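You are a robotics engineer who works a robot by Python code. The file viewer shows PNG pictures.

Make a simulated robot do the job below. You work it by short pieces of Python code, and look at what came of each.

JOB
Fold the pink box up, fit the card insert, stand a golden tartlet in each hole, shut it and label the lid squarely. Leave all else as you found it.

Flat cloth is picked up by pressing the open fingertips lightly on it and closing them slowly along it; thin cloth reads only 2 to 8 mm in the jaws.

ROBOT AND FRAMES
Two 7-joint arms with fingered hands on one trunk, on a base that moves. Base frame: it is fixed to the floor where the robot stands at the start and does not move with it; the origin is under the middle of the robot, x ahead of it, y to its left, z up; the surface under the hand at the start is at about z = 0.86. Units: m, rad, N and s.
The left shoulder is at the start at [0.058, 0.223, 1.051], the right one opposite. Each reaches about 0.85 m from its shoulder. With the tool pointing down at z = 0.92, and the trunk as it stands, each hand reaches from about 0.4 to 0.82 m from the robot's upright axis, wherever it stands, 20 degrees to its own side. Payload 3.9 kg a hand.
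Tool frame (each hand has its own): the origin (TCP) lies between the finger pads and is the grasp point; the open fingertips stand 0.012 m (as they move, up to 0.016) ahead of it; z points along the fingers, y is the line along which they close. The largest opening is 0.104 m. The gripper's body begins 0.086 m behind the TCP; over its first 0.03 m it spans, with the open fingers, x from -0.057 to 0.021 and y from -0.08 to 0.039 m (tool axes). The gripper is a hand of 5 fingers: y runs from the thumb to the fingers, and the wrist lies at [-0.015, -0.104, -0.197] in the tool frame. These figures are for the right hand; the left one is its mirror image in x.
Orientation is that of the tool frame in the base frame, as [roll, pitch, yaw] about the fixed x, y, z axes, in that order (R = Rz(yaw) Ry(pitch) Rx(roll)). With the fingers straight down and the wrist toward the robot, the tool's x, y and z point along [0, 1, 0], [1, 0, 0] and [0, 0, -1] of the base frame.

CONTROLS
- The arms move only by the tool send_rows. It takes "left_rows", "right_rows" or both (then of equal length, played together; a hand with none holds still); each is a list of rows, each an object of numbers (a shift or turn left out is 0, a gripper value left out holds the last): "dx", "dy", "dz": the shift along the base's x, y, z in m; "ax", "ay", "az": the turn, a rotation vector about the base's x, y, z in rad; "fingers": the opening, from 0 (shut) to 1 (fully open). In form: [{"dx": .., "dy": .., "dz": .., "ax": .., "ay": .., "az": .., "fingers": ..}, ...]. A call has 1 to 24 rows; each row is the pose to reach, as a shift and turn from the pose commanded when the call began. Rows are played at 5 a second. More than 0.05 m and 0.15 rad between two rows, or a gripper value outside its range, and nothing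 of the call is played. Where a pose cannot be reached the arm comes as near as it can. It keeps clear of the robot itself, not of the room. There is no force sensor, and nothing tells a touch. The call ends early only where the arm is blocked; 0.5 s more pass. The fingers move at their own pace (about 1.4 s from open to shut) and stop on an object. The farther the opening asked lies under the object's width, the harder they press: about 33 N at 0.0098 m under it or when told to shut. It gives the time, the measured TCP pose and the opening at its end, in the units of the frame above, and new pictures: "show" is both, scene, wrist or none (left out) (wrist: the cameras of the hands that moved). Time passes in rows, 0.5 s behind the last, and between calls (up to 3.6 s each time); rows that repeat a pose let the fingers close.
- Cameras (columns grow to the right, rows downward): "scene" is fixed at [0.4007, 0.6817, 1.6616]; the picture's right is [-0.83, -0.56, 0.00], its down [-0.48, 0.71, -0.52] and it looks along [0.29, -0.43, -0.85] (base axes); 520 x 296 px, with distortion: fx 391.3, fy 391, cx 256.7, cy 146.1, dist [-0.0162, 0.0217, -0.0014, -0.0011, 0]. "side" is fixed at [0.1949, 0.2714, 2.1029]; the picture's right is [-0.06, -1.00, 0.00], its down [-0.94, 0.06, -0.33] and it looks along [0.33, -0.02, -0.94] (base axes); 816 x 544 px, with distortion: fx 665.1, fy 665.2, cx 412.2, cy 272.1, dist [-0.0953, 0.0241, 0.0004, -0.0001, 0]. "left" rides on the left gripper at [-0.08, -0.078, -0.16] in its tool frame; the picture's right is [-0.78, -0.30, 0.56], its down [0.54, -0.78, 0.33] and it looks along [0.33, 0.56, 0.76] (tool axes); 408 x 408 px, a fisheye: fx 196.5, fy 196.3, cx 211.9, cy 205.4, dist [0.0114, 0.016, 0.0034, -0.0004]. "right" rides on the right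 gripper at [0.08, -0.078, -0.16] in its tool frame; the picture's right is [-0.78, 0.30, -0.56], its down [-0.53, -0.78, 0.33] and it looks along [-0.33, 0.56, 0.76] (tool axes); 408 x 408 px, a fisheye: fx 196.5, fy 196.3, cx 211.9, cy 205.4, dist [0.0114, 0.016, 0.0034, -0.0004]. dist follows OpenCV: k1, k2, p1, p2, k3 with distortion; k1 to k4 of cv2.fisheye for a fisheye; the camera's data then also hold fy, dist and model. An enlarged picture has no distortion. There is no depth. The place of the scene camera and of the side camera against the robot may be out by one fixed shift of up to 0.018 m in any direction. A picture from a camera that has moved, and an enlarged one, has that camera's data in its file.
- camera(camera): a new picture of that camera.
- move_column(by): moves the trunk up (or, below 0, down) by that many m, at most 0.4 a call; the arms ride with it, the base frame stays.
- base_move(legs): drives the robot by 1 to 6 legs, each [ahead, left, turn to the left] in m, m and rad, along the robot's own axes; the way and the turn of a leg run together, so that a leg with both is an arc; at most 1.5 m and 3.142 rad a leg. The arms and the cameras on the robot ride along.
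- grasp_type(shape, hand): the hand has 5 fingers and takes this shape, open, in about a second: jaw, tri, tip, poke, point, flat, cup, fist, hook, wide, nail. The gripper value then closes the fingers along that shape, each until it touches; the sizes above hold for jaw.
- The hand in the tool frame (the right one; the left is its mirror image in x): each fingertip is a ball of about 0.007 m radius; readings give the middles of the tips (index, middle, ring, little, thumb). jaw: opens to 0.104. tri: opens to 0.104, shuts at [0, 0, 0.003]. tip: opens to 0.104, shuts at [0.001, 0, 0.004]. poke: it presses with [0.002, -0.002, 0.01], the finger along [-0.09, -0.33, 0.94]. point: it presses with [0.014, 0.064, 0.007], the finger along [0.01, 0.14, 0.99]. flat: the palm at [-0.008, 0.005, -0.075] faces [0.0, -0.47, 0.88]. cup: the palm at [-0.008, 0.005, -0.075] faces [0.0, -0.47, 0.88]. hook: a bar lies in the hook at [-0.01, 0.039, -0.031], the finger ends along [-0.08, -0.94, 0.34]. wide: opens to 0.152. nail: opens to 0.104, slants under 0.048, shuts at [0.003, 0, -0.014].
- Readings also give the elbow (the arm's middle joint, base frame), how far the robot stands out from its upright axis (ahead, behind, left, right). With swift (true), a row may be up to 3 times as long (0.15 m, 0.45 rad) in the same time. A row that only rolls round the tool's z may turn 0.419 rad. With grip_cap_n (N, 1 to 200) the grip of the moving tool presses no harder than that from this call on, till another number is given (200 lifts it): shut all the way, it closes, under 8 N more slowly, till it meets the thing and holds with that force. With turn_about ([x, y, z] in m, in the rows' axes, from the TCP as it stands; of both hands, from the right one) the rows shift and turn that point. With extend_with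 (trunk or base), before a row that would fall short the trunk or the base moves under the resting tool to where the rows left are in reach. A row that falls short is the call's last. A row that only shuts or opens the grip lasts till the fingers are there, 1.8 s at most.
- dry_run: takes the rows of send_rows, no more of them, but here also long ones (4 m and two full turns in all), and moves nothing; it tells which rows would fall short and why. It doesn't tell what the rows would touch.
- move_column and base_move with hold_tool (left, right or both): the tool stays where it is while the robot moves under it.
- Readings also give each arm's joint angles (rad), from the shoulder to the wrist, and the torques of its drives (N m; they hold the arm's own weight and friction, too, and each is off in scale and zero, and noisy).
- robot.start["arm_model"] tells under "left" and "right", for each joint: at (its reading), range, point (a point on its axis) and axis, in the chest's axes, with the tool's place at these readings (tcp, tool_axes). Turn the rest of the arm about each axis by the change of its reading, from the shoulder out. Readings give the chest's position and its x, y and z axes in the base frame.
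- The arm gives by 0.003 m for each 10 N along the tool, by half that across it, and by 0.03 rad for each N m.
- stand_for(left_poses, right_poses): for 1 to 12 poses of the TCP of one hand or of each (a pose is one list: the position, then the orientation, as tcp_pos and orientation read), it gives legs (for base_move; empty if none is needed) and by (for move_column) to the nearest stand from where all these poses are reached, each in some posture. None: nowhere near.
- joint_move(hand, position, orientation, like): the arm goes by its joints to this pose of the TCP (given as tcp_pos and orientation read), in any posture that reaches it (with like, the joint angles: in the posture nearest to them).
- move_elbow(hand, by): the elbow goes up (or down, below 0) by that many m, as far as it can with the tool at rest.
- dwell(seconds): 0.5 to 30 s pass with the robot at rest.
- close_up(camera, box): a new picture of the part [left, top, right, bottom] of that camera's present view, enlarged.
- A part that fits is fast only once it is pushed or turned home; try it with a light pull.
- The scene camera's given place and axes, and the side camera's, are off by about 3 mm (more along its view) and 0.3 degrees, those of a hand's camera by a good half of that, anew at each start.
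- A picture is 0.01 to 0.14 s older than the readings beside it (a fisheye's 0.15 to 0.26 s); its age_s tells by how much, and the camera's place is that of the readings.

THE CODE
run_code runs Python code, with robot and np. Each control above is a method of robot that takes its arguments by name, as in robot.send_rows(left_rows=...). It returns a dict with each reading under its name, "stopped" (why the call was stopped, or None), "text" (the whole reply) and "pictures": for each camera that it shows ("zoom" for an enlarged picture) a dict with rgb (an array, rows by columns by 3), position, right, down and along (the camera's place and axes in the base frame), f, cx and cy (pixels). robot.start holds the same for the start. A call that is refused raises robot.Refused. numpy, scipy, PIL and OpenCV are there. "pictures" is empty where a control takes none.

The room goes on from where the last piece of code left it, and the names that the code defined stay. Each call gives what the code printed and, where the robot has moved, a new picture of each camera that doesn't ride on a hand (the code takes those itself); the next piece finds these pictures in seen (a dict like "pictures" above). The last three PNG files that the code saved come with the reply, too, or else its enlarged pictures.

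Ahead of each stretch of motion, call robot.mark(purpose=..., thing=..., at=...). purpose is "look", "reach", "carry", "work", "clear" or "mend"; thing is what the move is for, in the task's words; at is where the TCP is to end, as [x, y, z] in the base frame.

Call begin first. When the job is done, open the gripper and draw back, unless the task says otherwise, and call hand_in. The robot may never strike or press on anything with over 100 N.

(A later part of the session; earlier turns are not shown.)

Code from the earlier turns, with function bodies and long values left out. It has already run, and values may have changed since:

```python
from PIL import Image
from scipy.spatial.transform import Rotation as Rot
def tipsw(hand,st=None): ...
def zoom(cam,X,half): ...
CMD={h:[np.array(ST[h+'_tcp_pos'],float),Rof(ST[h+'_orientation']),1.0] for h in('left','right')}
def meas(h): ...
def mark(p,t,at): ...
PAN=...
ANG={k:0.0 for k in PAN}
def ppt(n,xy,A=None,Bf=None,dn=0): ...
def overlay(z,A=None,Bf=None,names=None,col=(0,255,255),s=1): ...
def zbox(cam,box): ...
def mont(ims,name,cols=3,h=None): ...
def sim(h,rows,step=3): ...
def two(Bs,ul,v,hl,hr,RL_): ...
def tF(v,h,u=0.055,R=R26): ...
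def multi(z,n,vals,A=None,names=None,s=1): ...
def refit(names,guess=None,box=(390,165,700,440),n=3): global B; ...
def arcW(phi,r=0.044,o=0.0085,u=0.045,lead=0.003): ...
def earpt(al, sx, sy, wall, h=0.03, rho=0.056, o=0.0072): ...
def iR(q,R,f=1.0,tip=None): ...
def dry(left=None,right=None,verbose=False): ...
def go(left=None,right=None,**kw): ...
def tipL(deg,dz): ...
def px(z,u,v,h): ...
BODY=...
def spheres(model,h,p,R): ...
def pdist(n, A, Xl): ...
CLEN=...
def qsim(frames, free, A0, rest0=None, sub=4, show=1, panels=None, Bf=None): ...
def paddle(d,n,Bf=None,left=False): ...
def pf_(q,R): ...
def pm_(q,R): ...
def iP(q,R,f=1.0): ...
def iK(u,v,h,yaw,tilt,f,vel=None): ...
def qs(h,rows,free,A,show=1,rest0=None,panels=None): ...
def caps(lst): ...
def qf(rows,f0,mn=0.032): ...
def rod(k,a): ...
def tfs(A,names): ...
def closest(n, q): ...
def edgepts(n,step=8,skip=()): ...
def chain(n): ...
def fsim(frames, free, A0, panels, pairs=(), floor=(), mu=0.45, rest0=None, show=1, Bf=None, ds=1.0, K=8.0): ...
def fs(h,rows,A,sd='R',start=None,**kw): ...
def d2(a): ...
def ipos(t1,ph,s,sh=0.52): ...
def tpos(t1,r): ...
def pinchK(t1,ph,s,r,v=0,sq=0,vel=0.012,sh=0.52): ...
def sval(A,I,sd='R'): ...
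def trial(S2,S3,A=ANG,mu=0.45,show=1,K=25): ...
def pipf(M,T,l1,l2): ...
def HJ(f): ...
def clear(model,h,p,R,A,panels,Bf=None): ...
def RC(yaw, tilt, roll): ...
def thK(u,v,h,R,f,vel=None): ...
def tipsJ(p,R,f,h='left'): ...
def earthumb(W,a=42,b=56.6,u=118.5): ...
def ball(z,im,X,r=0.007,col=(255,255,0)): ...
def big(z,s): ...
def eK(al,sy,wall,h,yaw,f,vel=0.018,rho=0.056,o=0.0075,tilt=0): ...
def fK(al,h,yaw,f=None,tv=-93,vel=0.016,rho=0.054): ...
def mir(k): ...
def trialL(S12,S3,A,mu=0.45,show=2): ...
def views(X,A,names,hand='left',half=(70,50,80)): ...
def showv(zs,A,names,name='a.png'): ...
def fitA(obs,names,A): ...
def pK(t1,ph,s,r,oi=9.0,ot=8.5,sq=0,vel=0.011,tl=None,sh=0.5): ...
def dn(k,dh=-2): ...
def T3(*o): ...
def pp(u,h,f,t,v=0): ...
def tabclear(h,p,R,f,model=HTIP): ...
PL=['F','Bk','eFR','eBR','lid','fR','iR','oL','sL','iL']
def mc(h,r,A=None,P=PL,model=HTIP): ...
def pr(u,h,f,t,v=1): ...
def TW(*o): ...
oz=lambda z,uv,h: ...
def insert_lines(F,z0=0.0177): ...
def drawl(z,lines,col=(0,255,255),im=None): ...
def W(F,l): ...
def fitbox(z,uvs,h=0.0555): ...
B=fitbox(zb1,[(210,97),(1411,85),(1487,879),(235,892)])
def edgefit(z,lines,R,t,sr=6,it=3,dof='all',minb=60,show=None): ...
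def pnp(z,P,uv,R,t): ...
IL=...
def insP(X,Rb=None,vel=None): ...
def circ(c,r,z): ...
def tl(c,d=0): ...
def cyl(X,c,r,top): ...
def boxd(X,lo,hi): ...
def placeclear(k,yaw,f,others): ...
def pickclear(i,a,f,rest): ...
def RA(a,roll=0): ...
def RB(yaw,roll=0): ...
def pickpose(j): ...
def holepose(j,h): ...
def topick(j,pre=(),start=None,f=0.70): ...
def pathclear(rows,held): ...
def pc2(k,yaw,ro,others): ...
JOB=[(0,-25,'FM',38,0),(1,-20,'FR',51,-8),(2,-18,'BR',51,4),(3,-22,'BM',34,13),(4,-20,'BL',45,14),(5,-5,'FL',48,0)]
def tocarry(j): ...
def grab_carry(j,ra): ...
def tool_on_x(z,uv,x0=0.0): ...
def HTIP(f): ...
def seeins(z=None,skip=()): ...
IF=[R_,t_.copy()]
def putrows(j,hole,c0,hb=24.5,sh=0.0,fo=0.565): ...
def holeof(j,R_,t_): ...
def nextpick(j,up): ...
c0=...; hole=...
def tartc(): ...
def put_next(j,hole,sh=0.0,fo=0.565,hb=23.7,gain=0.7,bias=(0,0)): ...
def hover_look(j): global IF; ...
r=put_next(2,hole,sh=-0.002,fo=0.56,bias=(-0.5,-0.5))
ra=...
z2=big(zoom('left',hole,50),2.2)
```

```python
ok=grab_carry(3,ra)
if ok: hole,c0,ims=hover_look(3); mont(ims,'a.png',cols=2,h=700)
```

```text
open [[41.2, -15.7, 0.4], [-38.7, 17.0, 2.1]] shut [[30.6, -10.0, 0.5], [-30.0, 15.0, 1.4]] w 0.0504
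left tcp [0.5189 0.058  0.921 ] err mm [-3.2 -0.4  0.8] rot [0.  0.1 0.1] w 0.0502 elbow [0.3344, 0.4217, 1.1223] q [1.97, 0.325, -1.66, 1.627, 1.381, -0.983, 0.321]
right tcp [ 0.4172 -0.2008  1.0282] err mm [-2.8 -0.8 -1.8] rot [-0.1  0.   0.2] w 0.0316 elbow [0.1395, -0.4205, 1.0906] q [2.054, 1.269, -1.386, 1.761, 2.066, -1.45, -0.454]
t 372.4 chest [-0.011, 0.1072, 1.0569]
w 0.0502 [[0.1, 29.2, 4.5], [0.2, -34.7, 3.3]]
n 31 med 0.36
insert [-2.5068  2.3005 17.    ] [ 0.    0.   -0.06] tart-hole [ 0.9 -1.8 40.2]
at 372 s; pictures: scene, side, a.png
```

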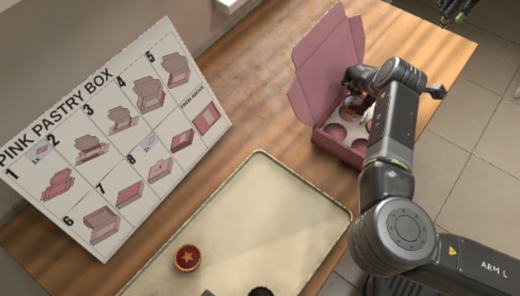

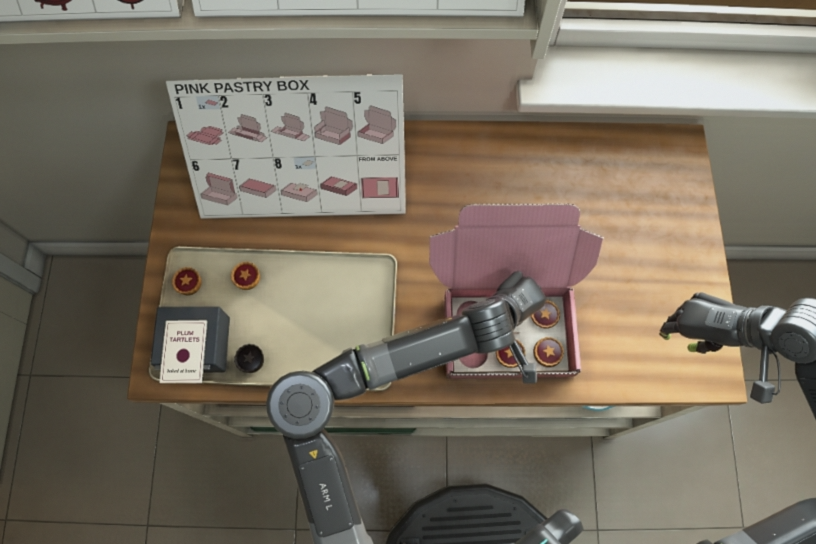

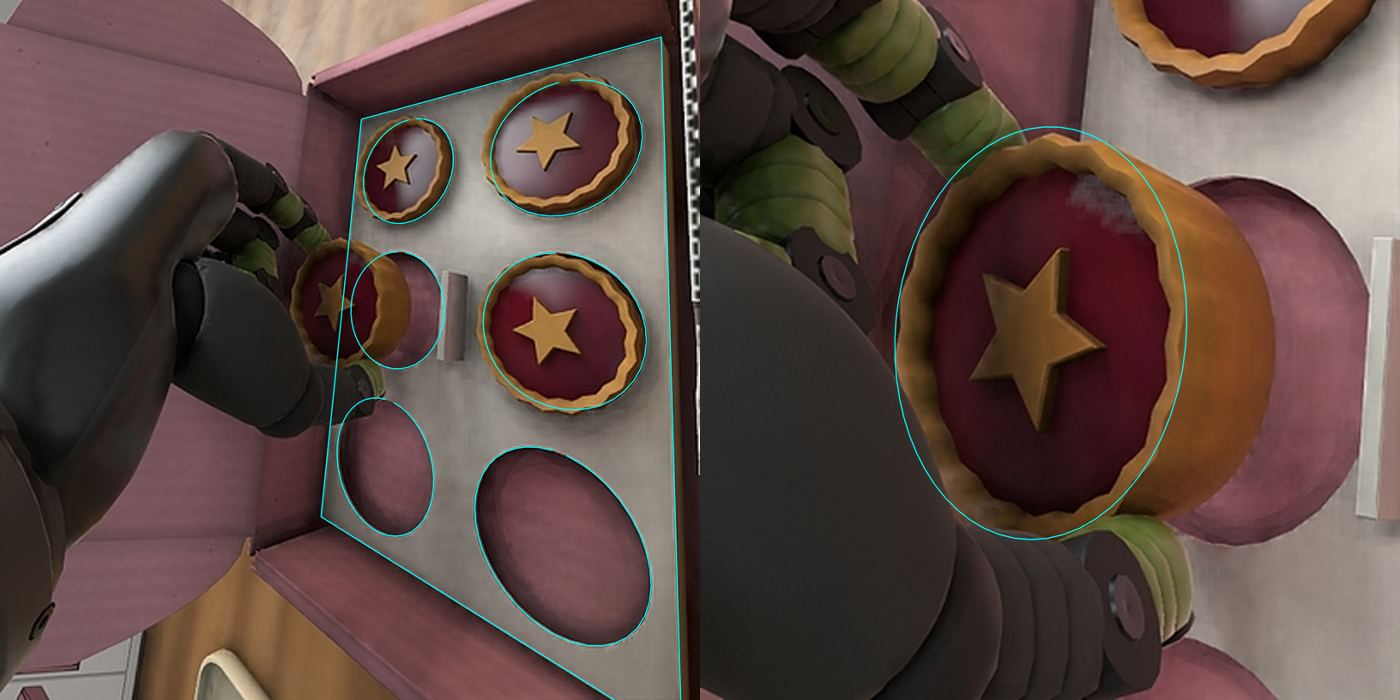

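```python
import inspect
r=put_next(3,hole)
if r is not None:
    ok=grab_carry(4,nextpick(4,r[0]))
    if ok:
        hole,c0,ims=hover_look(4)
        mont([r[1]]+ims,'a.png',3,520)
    else:
        mont([r[1]],'a.png',1,520)
```

```text
correct [-0.7  1.2  0. ] down -33.5
at release: off [0.4 1.2 8.8] h [25.2 26.4]
pick path 19 (np.float64(28.9), 'disp:thumb')
open [[42.4, -12.6, -1.6], [-38.9, 16.9, -0.7]] shut [[29.5, -7.6, -1.0], [-30.0, 14.5, 0.3]] w 0.0485
left tcp [0.5252 0.1282 0.9201] err mm [-0.2 -0.9 -0.1] rot [-0.2 -0.1 -0. ] w 0.0483 elbow [0.3161, 0.467, 1.1241] q [2.014, 0.482, -1.695, 1.766, 1.288, -1.047, 0.503]
right tcp [ 0.4178 -0.2009  1.0278] err mm [-2.2 -0.9 -2.2] rot [-0.1  0.   0.2] w 0.0316 elbow [0.1387, -0.419, 1.0853] q [2.065, 1.269, -1.379, 1.759, 2.07, -1.461, -0.449]
t 385.6 chest [-0.009, 0.1075, 1.0548]
w 0.0483 [[-0.1, 29.9, 4.3], [0.6, -33.6, 2.9]]
n 34 med 0.31
insert [-1.396   3.5398 17.    ] [0.   0.   0.25] tart-hole [ 0.6  0.2 39.7]
at 386 s; pictures: scene, side, a.png
```

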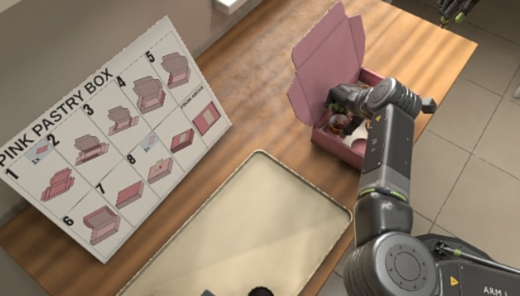

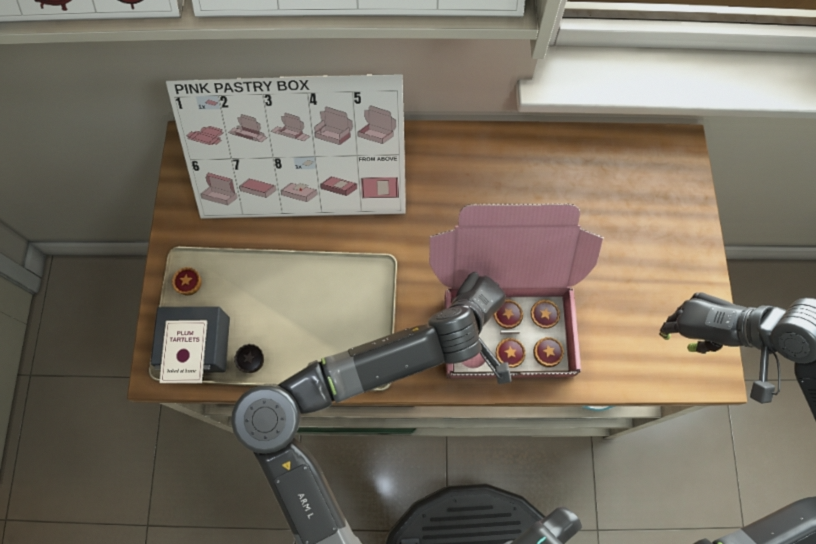

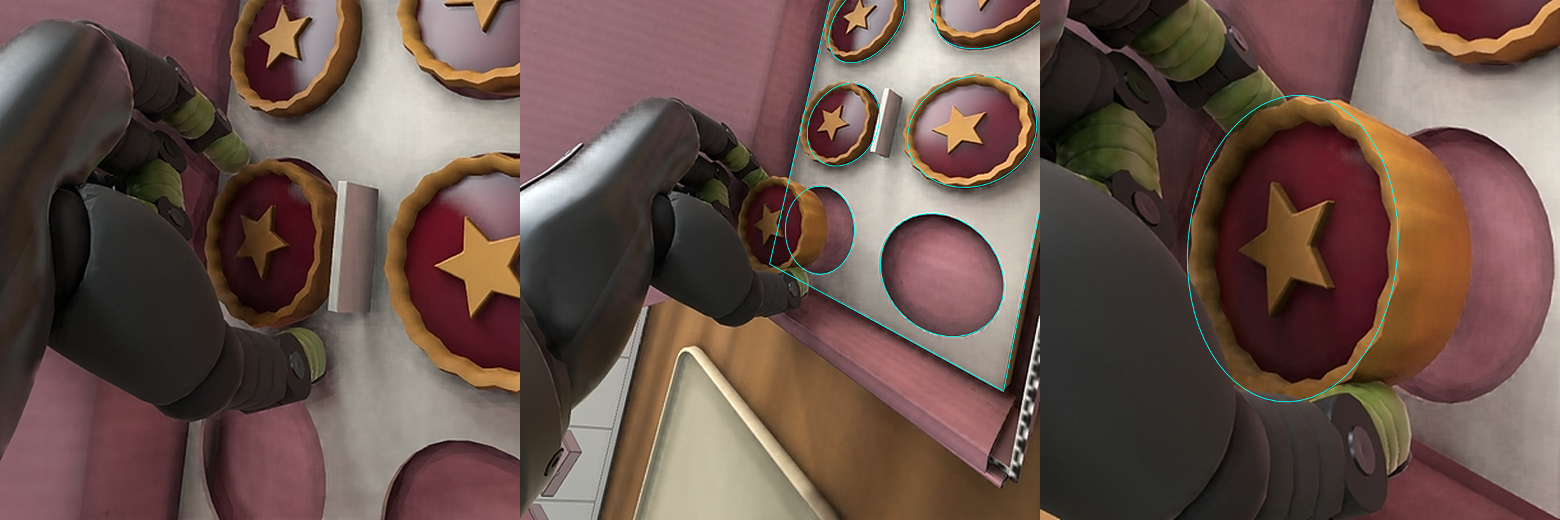

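```python
r=put_next(4,hole)
if r is not None:
    ok=grab_carry(5,nextpick(5,r[0]))
    if ok:
        hole,c0,ims=hover_look(5)
        mont([r[1]]+ims,'a.png',3,520)
    else:
        mont([r[1]],'a.png',1,520)
```

```text
correct [-0.4 -0.2  0. ] down -33.0
at release: off [-0.1 -1.6 10.2] h [26.5 27.8]
pick path 20 (np.float64(17.2), 'disp:thumb')
open [[43.0, -3.4, 0.7], [-43.2, 3.1, 2.2]] shut [[30.2, -2.9, 0.4], [-34.4, 2.7, 1.9]] w 0.0497
left tcp [0.4503 0.1333 0.9221] err mm [-0.8  0.2  1.8] rot [-0.1 -0.1  0.1] w 0.0493 elbow [0.2953, 0.5076, 1.123] q [1.995, 0.627, -1.655, 1.974, 1.405, -1.018, 0.672]
right tcp [ 0.418  -0.201   1.0284] err mm [-2.  -1.  -1.6] rot [-0.1  0.   0.2] w 0.0316 elbow [0.1368, -0.4217, 1.0904] q [2.049, 1.271, -1.388, 1.761, 2.065, -1.447, -0.457]
t 399.9 chest [-0.0113, 0.1083, 1.0585]
w 0.0493 [[-0.6, 30.1, 4.0], [-0.4, -34.8, 2.6]]
n 22 med 0.28
insert [-2.5717  2.9486 17.    ] [0.   0.   0.64] tart-hole [ 0.1  0.6 41.8]
at 400 s; pictures: scene, side, a.png
```

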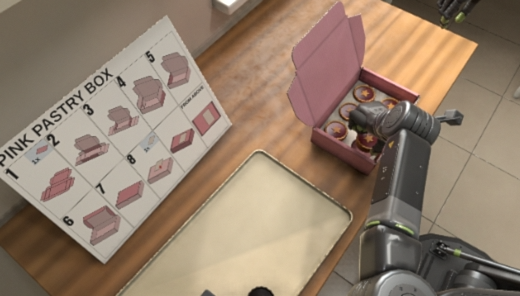

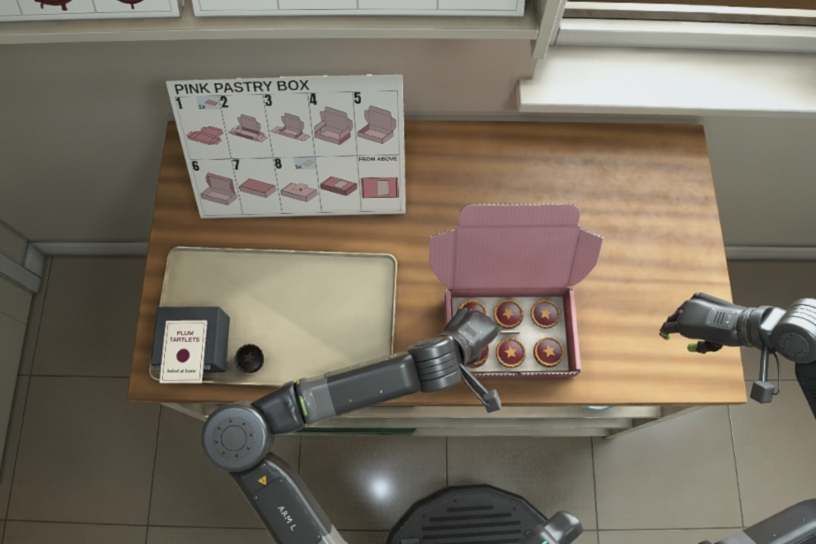

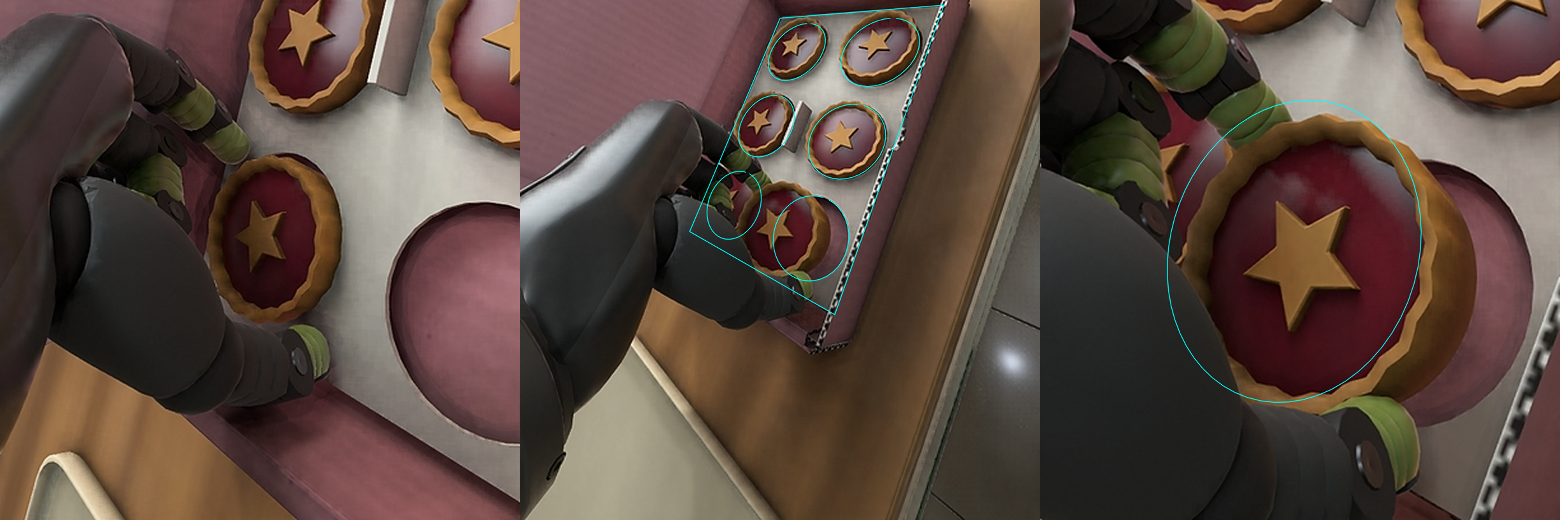

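```python
c0=tartc()
z2=big(zoom('left',c0,45),2)
ims=[drawl(z2,[circ(c0,0.0273,c0[2]+dz)]) for dz in (0.003,0.001,-0.001)]
mont(ims,'a.png',3,600)
```

```text
at 400 s; pictures: a.png
```

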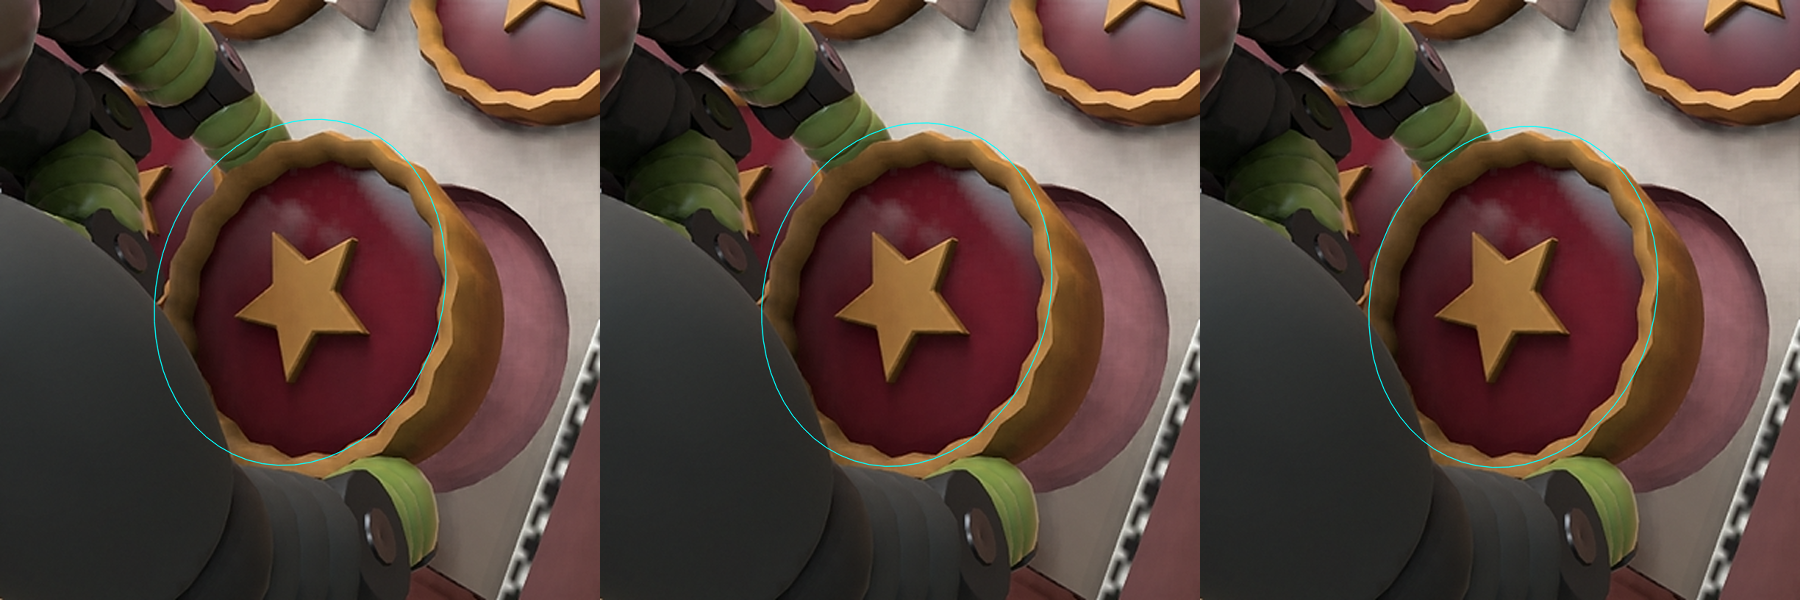

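```python
R=CMD['left'][1]; b=(B.M.T@R[:,1])[:2]*1.2; print(b)
r=put_next(5,hole,sh=0.001,hb=24.7,bias=tuple(b))
if r is not None:
    mont([r[1],big(zoom('side',B.w(0,0,0.02),90),1)],'a.png',2,700)
```

```text
[0.803  0.8918]
correct [0.7 0.5 0. ] down -34.1
at release: off [ 0.9 -0.2  7.5] h [23.9 25.1]
at 403 s; pictures: scene, side, a.png
```

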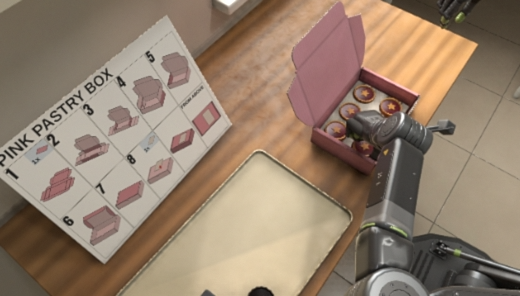

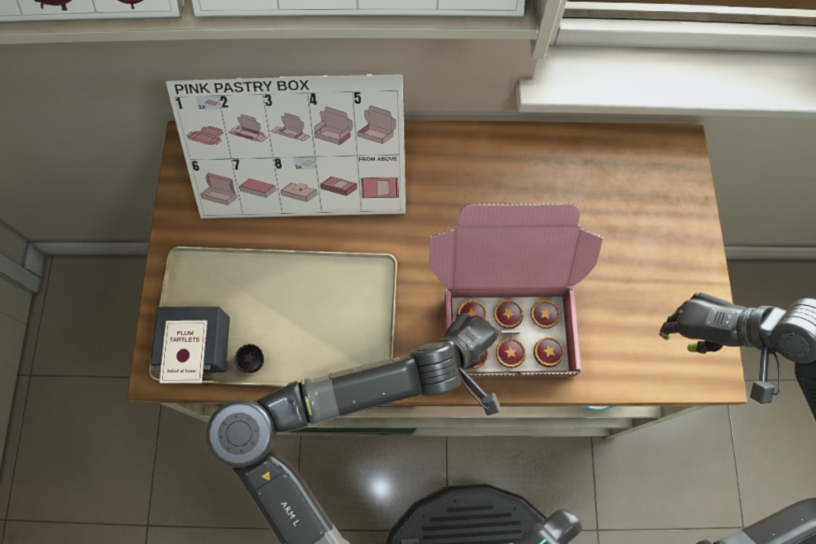

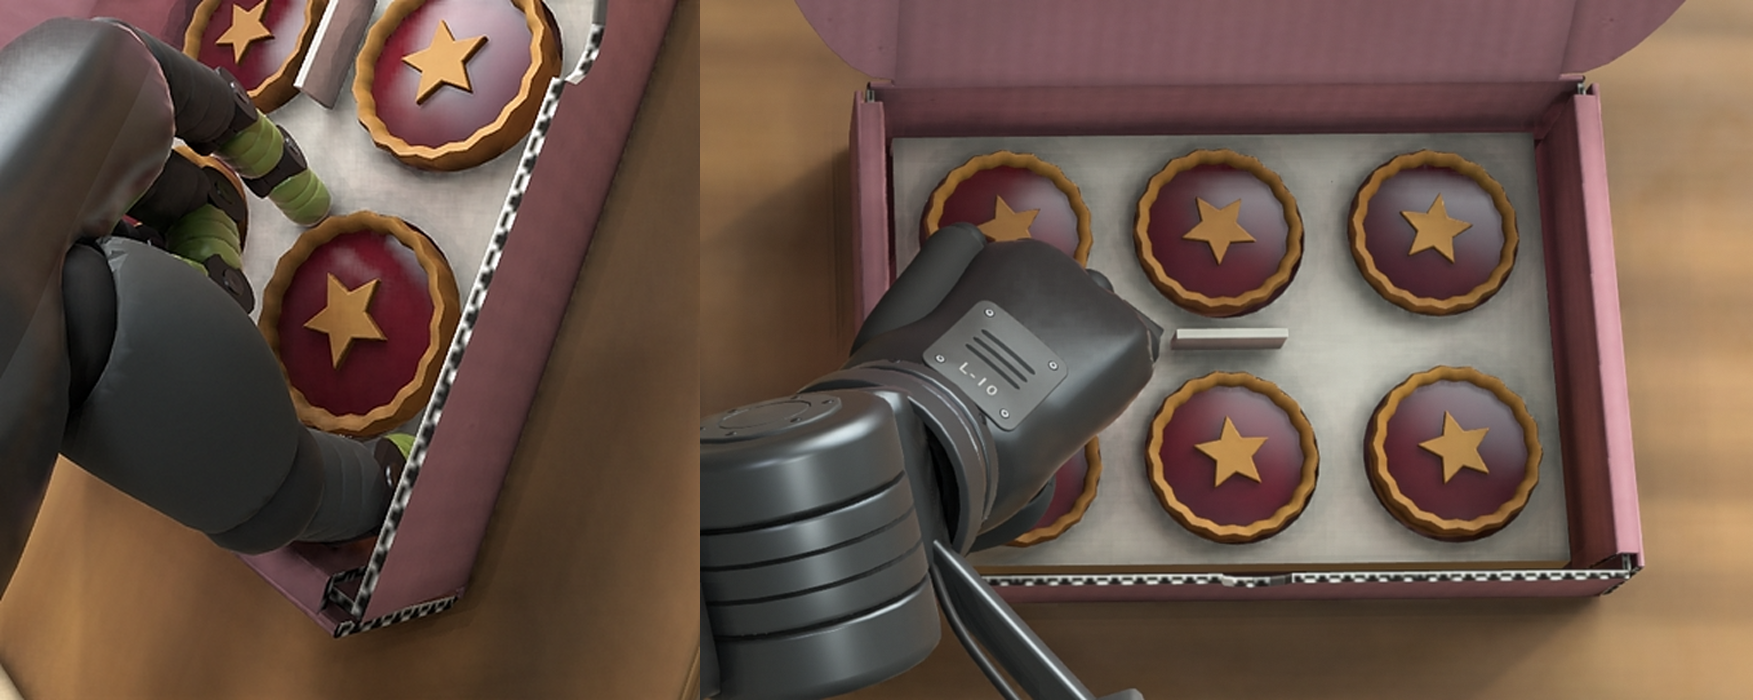

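```python
UP=r[0]
z1=zbox('side',[195,150,305,215]); z2=zbox('side',[295,150,405,215]); z3=zbox('scene',[280,0,430,180])
mont([big(z1,1),big(z2,1)],'a.png',2,580)
mont([big(z3,1),big(zbox('side',[420,195,610,385]),1)],'b.png',2,850)
```

```text
at 403 s; pictures: a.png, b.png
```

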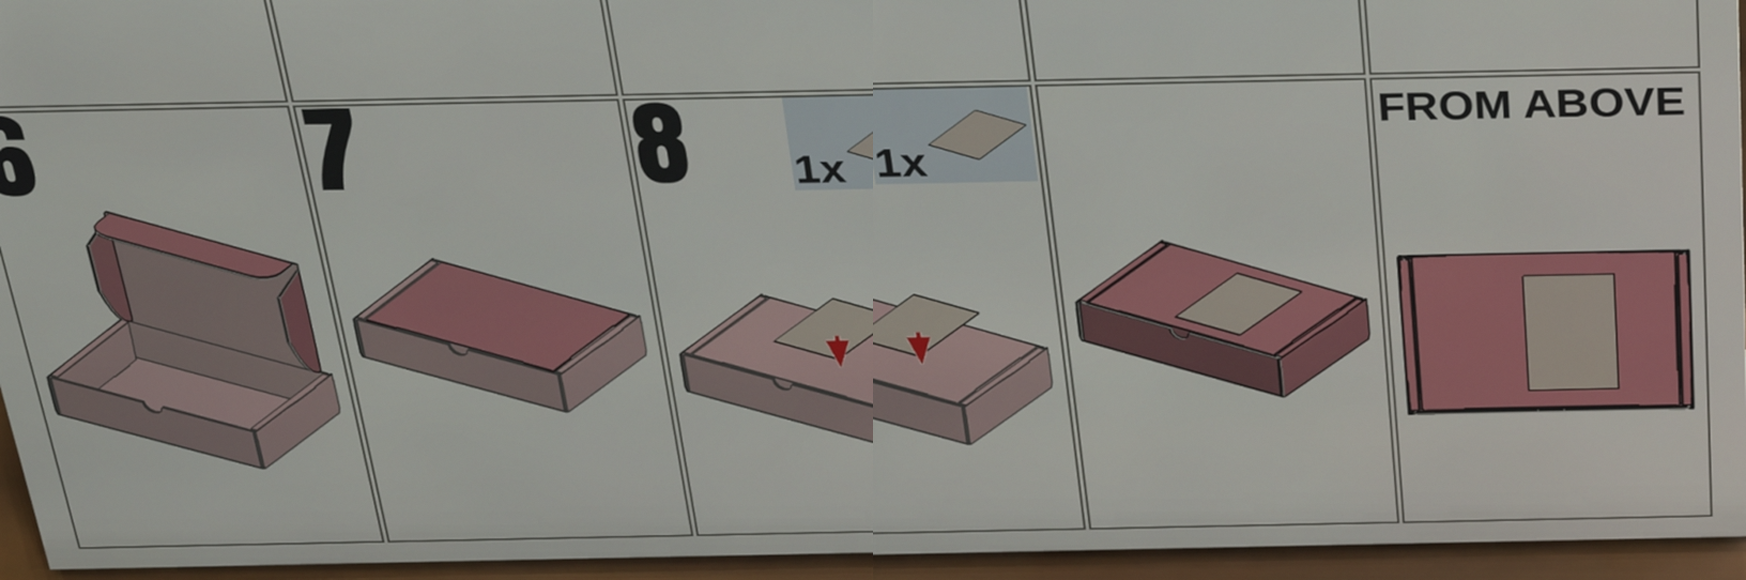

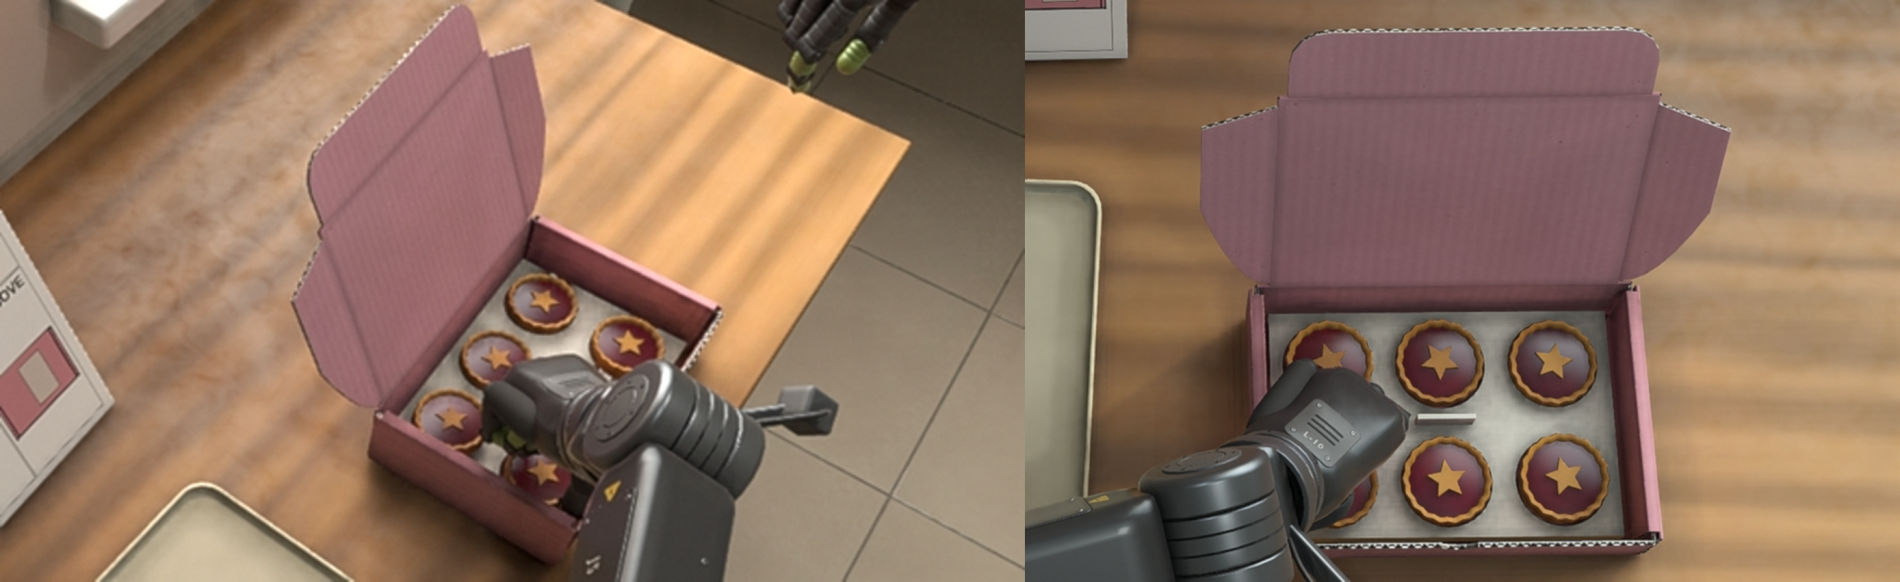

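```python
for k in ['Bk','lid','fL','fR','tuck','F']: print(k,PAN[k])
print(list(PAN)); print(ANG); print(CLEN); print(BODY); print(HTIP(0.5)); print(PL)
zs=zbox('scene',[280,0,430,180]); zd=zbox('side',[420,195,610,385])
nm=['lid','fL','fR','tuck','Bk','F']
mont([overlay(zs,names=nm),overlay(zd,names=nm)],'a.png',2,850)
```

```text
Bk ('base', (0, 77.5), (1, 0), [(-116.5, 77.5), (-116.5, 130.5), (116.5, 130.5), (116.5, 77.5)])
lid ('Bk', (0, 130.5), (1, 0), [(-108.5, 130.5), (-108.5, 282.5), (108.5, 282.5), (108.5, 130.5)])
fL ('lid', (-108.5, 0), (0, 1), [(-108.5, 133), (-116, 135), (-123, 141), (-130, 150), (-138, 165), (-145, 180), (-152, 198), (-152, 261), (-108.5, 276)])
fR ('lid', (108.5, 0), (0, -1), [(108.5, 133), (116, 135), (123, 141), (130, 150), (138, 165), (145, 180), (152, 198), (152, 261), (108.5, 276)])
tuck ('lid', (0, 282.5), (1, 0), [(-104, 282.5), (-104, 307), (-102, 317), (-97, 324), (-90, 328), (-82, 329.5), (82, 329.5), (90, 328), (97, 324), (102, 317), (104, 307), (104, 282.5)])
F ('base', (0, -77.5), (-1, 0), [(-116.5, -77.5), (-116.5, -130.5), (-11, -130.5), (-9.5, -125), (-5.5, -121), (0, -119.5), (5.5, -121), (9.5, -125), (11, -130.5), (116.5, -130.5), (116.5, -77.5)])
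['base', 'F', 'Bk', 'eFR', 'eFL', 'eBR', 'eBL', 'lid', 'fR', 'fL', 'tuck', 'oR', 'sR', 'iR', 'oL', 'sL', 'iL', 'sl1', 'sl2', 'sl3', 'sl4']
{'base': 0.0, 'F': 86, 'Bk': 87, 'eFR': 90, 'eFL': 90, 'eBR': 90, 'eBL': 90, 'lid': -27, 'fR': 8, 'fL': 0, 'tuck': 0.0, 'oR': 90, 'sR': 90, 'iR': 90, 'oL': 90, 'sL': 90, 'iL': 90, 'sl1': 0.0, 'sl2': 0.0, 'sl3': 0.0, 'sl4': 0.0}
{'F': 233, 'Bk': 233, 'lid': 217, 'tuck': 208, 'fR': 143, 'fL': 143, 'eBR': 48, 'eBL': 48, 'eFR': 48, 'eFL': 48, 'oR': 156, 'oL': 156, 'sR': 150, 'sL': 150, 'iR': 150, 'iL': 150}
[('palm', [(5, 18, -88, 17), (3, -55, -138, 20)]), ('palm', [(-17, 20, -90, 17), (-15, -55, -138, 24)]), ('palm', [(-40, 14, -92, 17), (-32, -55, -138, 20)]), ('wrist', [(-15, -62, -142, 36), (-15, -104, -197, 48)]), ('cam', [(80, -78, -165, 22), (80, -79, -166, 22)]), ('cam', [(80, -80, -170, 10), (15, -80, -165, 8)])]
[('palm', [(5, 18, -88, 17), (3, -55, -138, 20)]), ('palm', [(-17, 20, -90, 17), (-15, -55, -138, 24)]), ('palm', [(-40, 14, -92, 17), (-32, -55, -138, 20)]), ('wrist', [(-15, -62, -142, 36), (-15, -104, -197, 48)]), ('cam', [(80, -78, -165, 22), (80, -79, -166, 22)]), ('cam', [(80, -80, -170, 10), (15, -80, -165, 8)]), ('index', [(8, 28, -78, 9), (4, np.float64(46.00506229242957), np.float64(-33.28917656936152), 8.3), (0, 32.85, 3, 6.3)]), ('curl', [(-11, 32, -80, 9), (-11, 33, -36, 8), (-10, 7, -32, 7.2), (-9, -3.6, -45, 6.3)]), ('curl', [(-28, 28, -80, 9), (-27, 30, -41, 8), (-26, 4, -38, 7.2), (-25, -7, -52, 6.3)]), ('curl', [(-44, 22, -84, 8), (-40, 20, -48, 7.5), (-37, -8, -54, 6)]), ('thumb', [(3, -27.0, -85, 18), (1, -40.0, -52, 13), (0, -41.0, -27, 9.5), (0, -39.0, -12, 9), (0, -33.25, 2.5, 7)])]
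['F', 'Bk', 'eFR', 'eBR', 'lid', 'fR', 'iR', 'oL', 'sL', 'iL']
at 403 s; pictures: a.png
```

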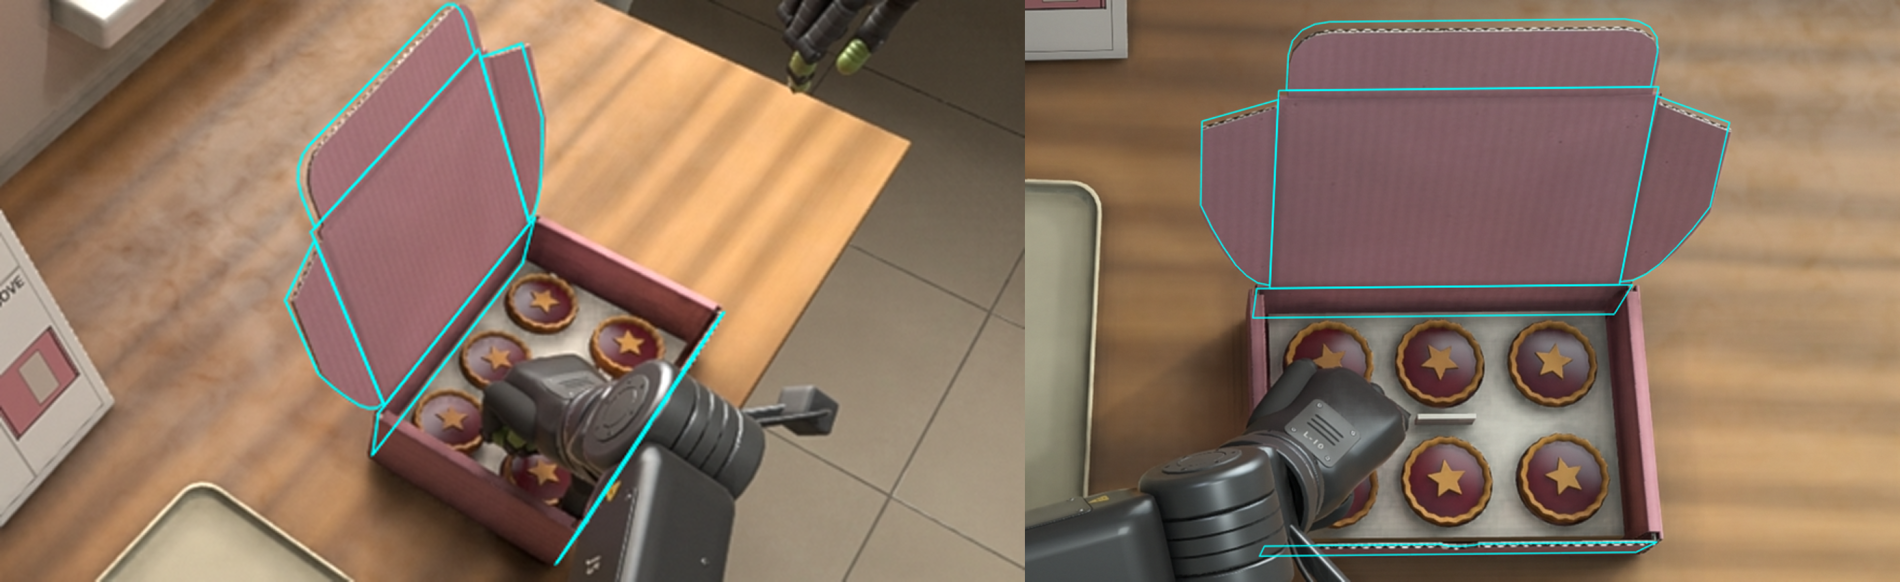

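```python
zs=zbox('scene',[280,0,430,180]); zd=zbox('side',[420,195,610,385])
print(zs['rgb'].shape, zd['rgb'].shape)
A=dict(ANG); A['lid']=-25
zr=zoom('side',B.w(0.115,0.085,0.06),22); zl=zoom('side',B.w(-0.115,0.085,0.06),22); zc=zoom('scene',B.w(-0.115,0.085,0.06),25)
mont([overlay(zs,A,names=nm),overlay(zd,A,names=nm)],'a.png',2,850)
mont([big(zl,2),big(zr,2),big(zc,2),overlay(zl,A,names=nm+['sL'],s=2),overlay(zr,A,names=nm+['sR'],s=2),overlay(zc,A,names=nm+['sL'],s=2)],'b.png',3,560)
```

```text
(295, 520, 3) (542, 816, 3)
at 403 s; pictures: a.png, b.png
```

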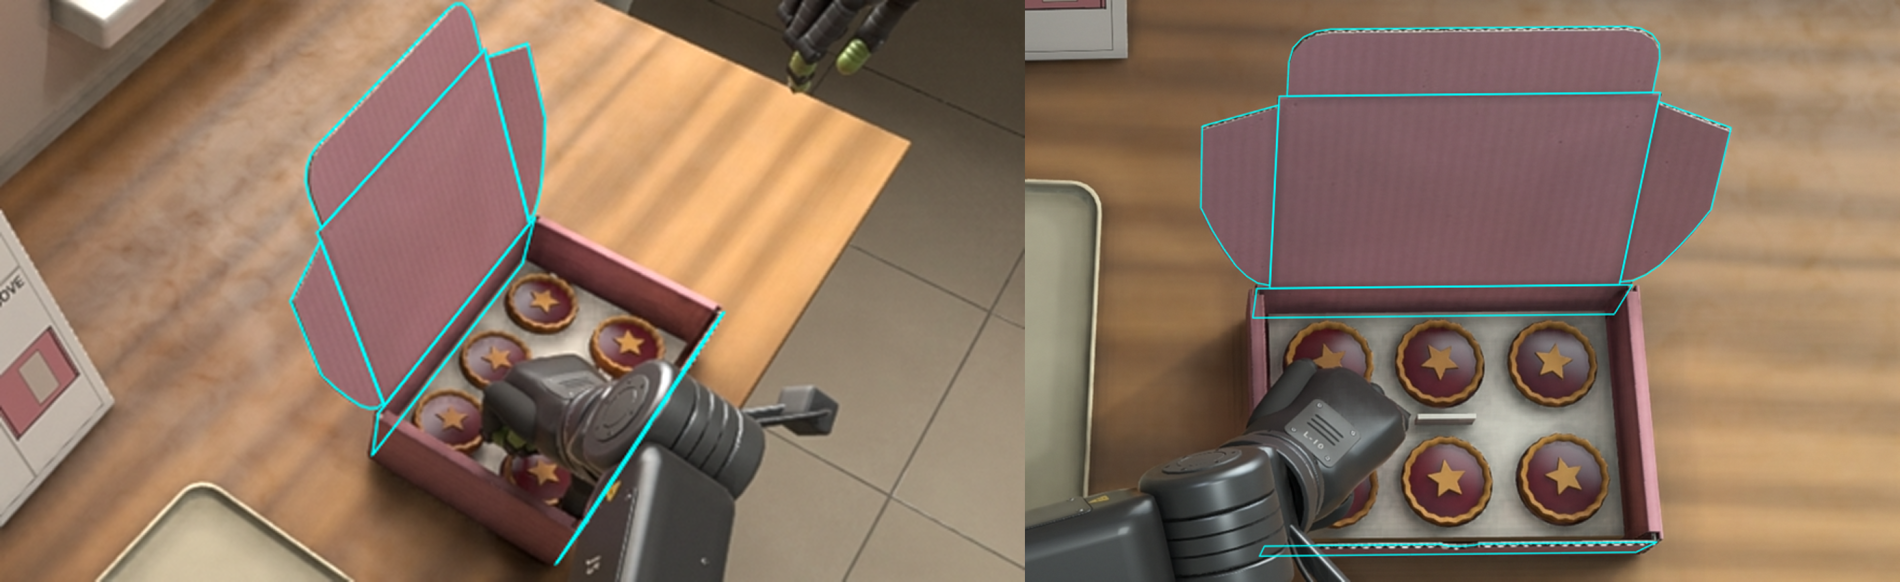

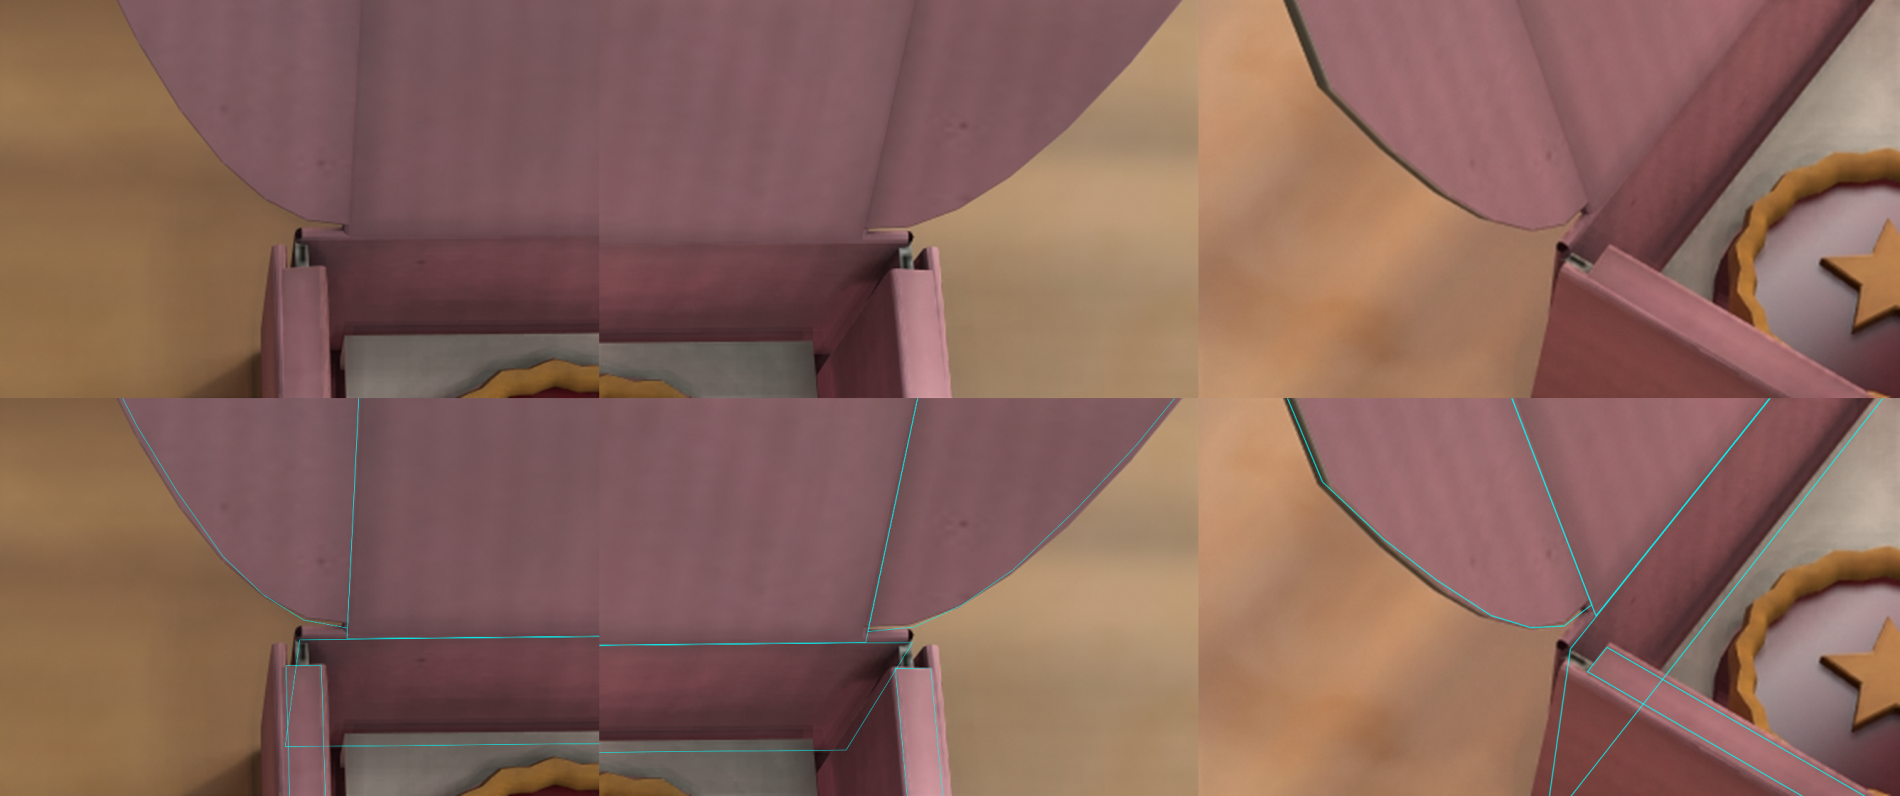

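```python
ANG['lid']=-25
src=inspect.getsource(fsim)
src=src.replace('def fsim(','def fsim2(').replace("C.append((nm+'-'+n,g[j],nr,-jac(n,cw,T),dX[j]))","C.append((nm+'-'+n,g[j],nr,-jac(n,cw,T),dX[j],cw))")
src=src.replace("        low=min(","""        Fn=np.zeros(3); Mn=np.zeros(3)
        for ci,c in enumerate(C):
            if len(c)>5: ff=-lam[ci]*c[2]+w[ci]*sl[ci]; Fn+=ff; Mn+=np.cross(c[5],ff)/1000
        low=min(""").replace("'| low %.0f'%low[0])","'| net',Fn.round(1),'Mu %.2f'%Mn[0],'low %.0f'%low[0])")
exec(src)
HG=np.array([0,80.3,54.0])
def lidax(phi): p=np.radians(phi); return np.array([0,-np.cos(p),np.sin(p)]),np.array([0,-np.sin(p),-np.cos(p)])
def lidp(u,s,n,phi): es,en=lidax(phi); return HG+np.array([u,0,0])+s*es+n*en
print(B.l(ppt('lid',[(0,130.5),(0,282.5)],dn=0))*1000, B.l(ppt('lid',[(0,130.5),(0,282.5)],dn=1.15))*1000, lidp(0,152,0,118))
def Rbox(head,tilt,roll):
    # right hand, box axes; head: left of +v; tilt: thumb lower; roll: fingers lean inward (wrist outward)
    a=np.radians(head); y=np.array([-np.sin(a),np.cos(a),0]); z=np.array([0,0,-1.]); R=np.array([np.cross(y,z),y,z]).T
    return R@Rot.from_euler('x',-tilt,degrees=True).as_matrix()@Rot.from_euler('y',roll,degrees=True).as_matrix()
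print(Rbox(42,27,20).round(2))
MU=np.diag([-1.,1,1])
def thtip(f): return np.array([0,-7.5-51.5*f,2.5])
def ixtip(f): return np.array([0,7+51.7*f,3.])
def toW(h,T,Rb,f,tip=thtip,err=(0,0,0)):
    p=np.array(T)-Rb@tip(f)
    if h=='left': p=MU@p; Rb=MU@Rb@MU
    return (B.w(*((p+err)/1000)),B.M@Rb,f)
def flapth(th,phi,s,Rb,w=31,L=13):
    es,en=lidax(phi); eu=np.array([1.,0,0]); t=Rb@np.array([0,0.27,0.963]); pj=np.array([t@eu,t@en]); a=np.arctan2(-pj[0],-pj[1]); T=np.radians(th)
    d=np.array([np.cos(T),np.sin(T)]); m=np.array([np.sin(T),-np.cos(T)])
    if T<np.pi/2-a:
        nu=np.array([-np.cos(a),np.sin(a)]); q=43.5*d-9.3*nu+(43.5-w)*pj/np.linalg.norm(pj)
    else: q=w*d+8.3*m
    return lidp(108.5+q[0],s,q[1],phi),np.degrees(a),np.linalg.norm(pj)
for ro in (0,15,25):
  for hd in (25,42):
    Rb=Rbox(hd,27,ro); print(hd,ro,[np.round(flapth(0,ph,95,Rb)[1:],2) for ph in (118,100)])
```

```text
[[ -0.      79.8323  54.2621]
 [ -0.     151.192  188.4701]] [[  0.      78.8169  54.802 ]
 [  0.     150.1766 189.01  ]] [  0.     151.6597 188.208 ]
[[-0.59 -0.6  -0.54]
 [-0.74  0.66  0.09]
 [ 0.3   0.45 -0.84]]
25 0 [array([17.88,  0.93]), array([21.35,  0.79])]
42 0 [array([29.86,  0.91]), array([36.02,  0.77])]
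25 15 [array([33.35,  0.92]), array([39.65,  0.79])]
42 15 [array([45.44,  0.88]), array([54.8 ,  0.77])]
25 25 [array([43.8 ,  0.92]), array([51.21,  0.82])]
42 25 [array([56.35,  0.88]), array([66.84,  0.79])]
at 403 s; pictures: none, as the robot has not moved
```

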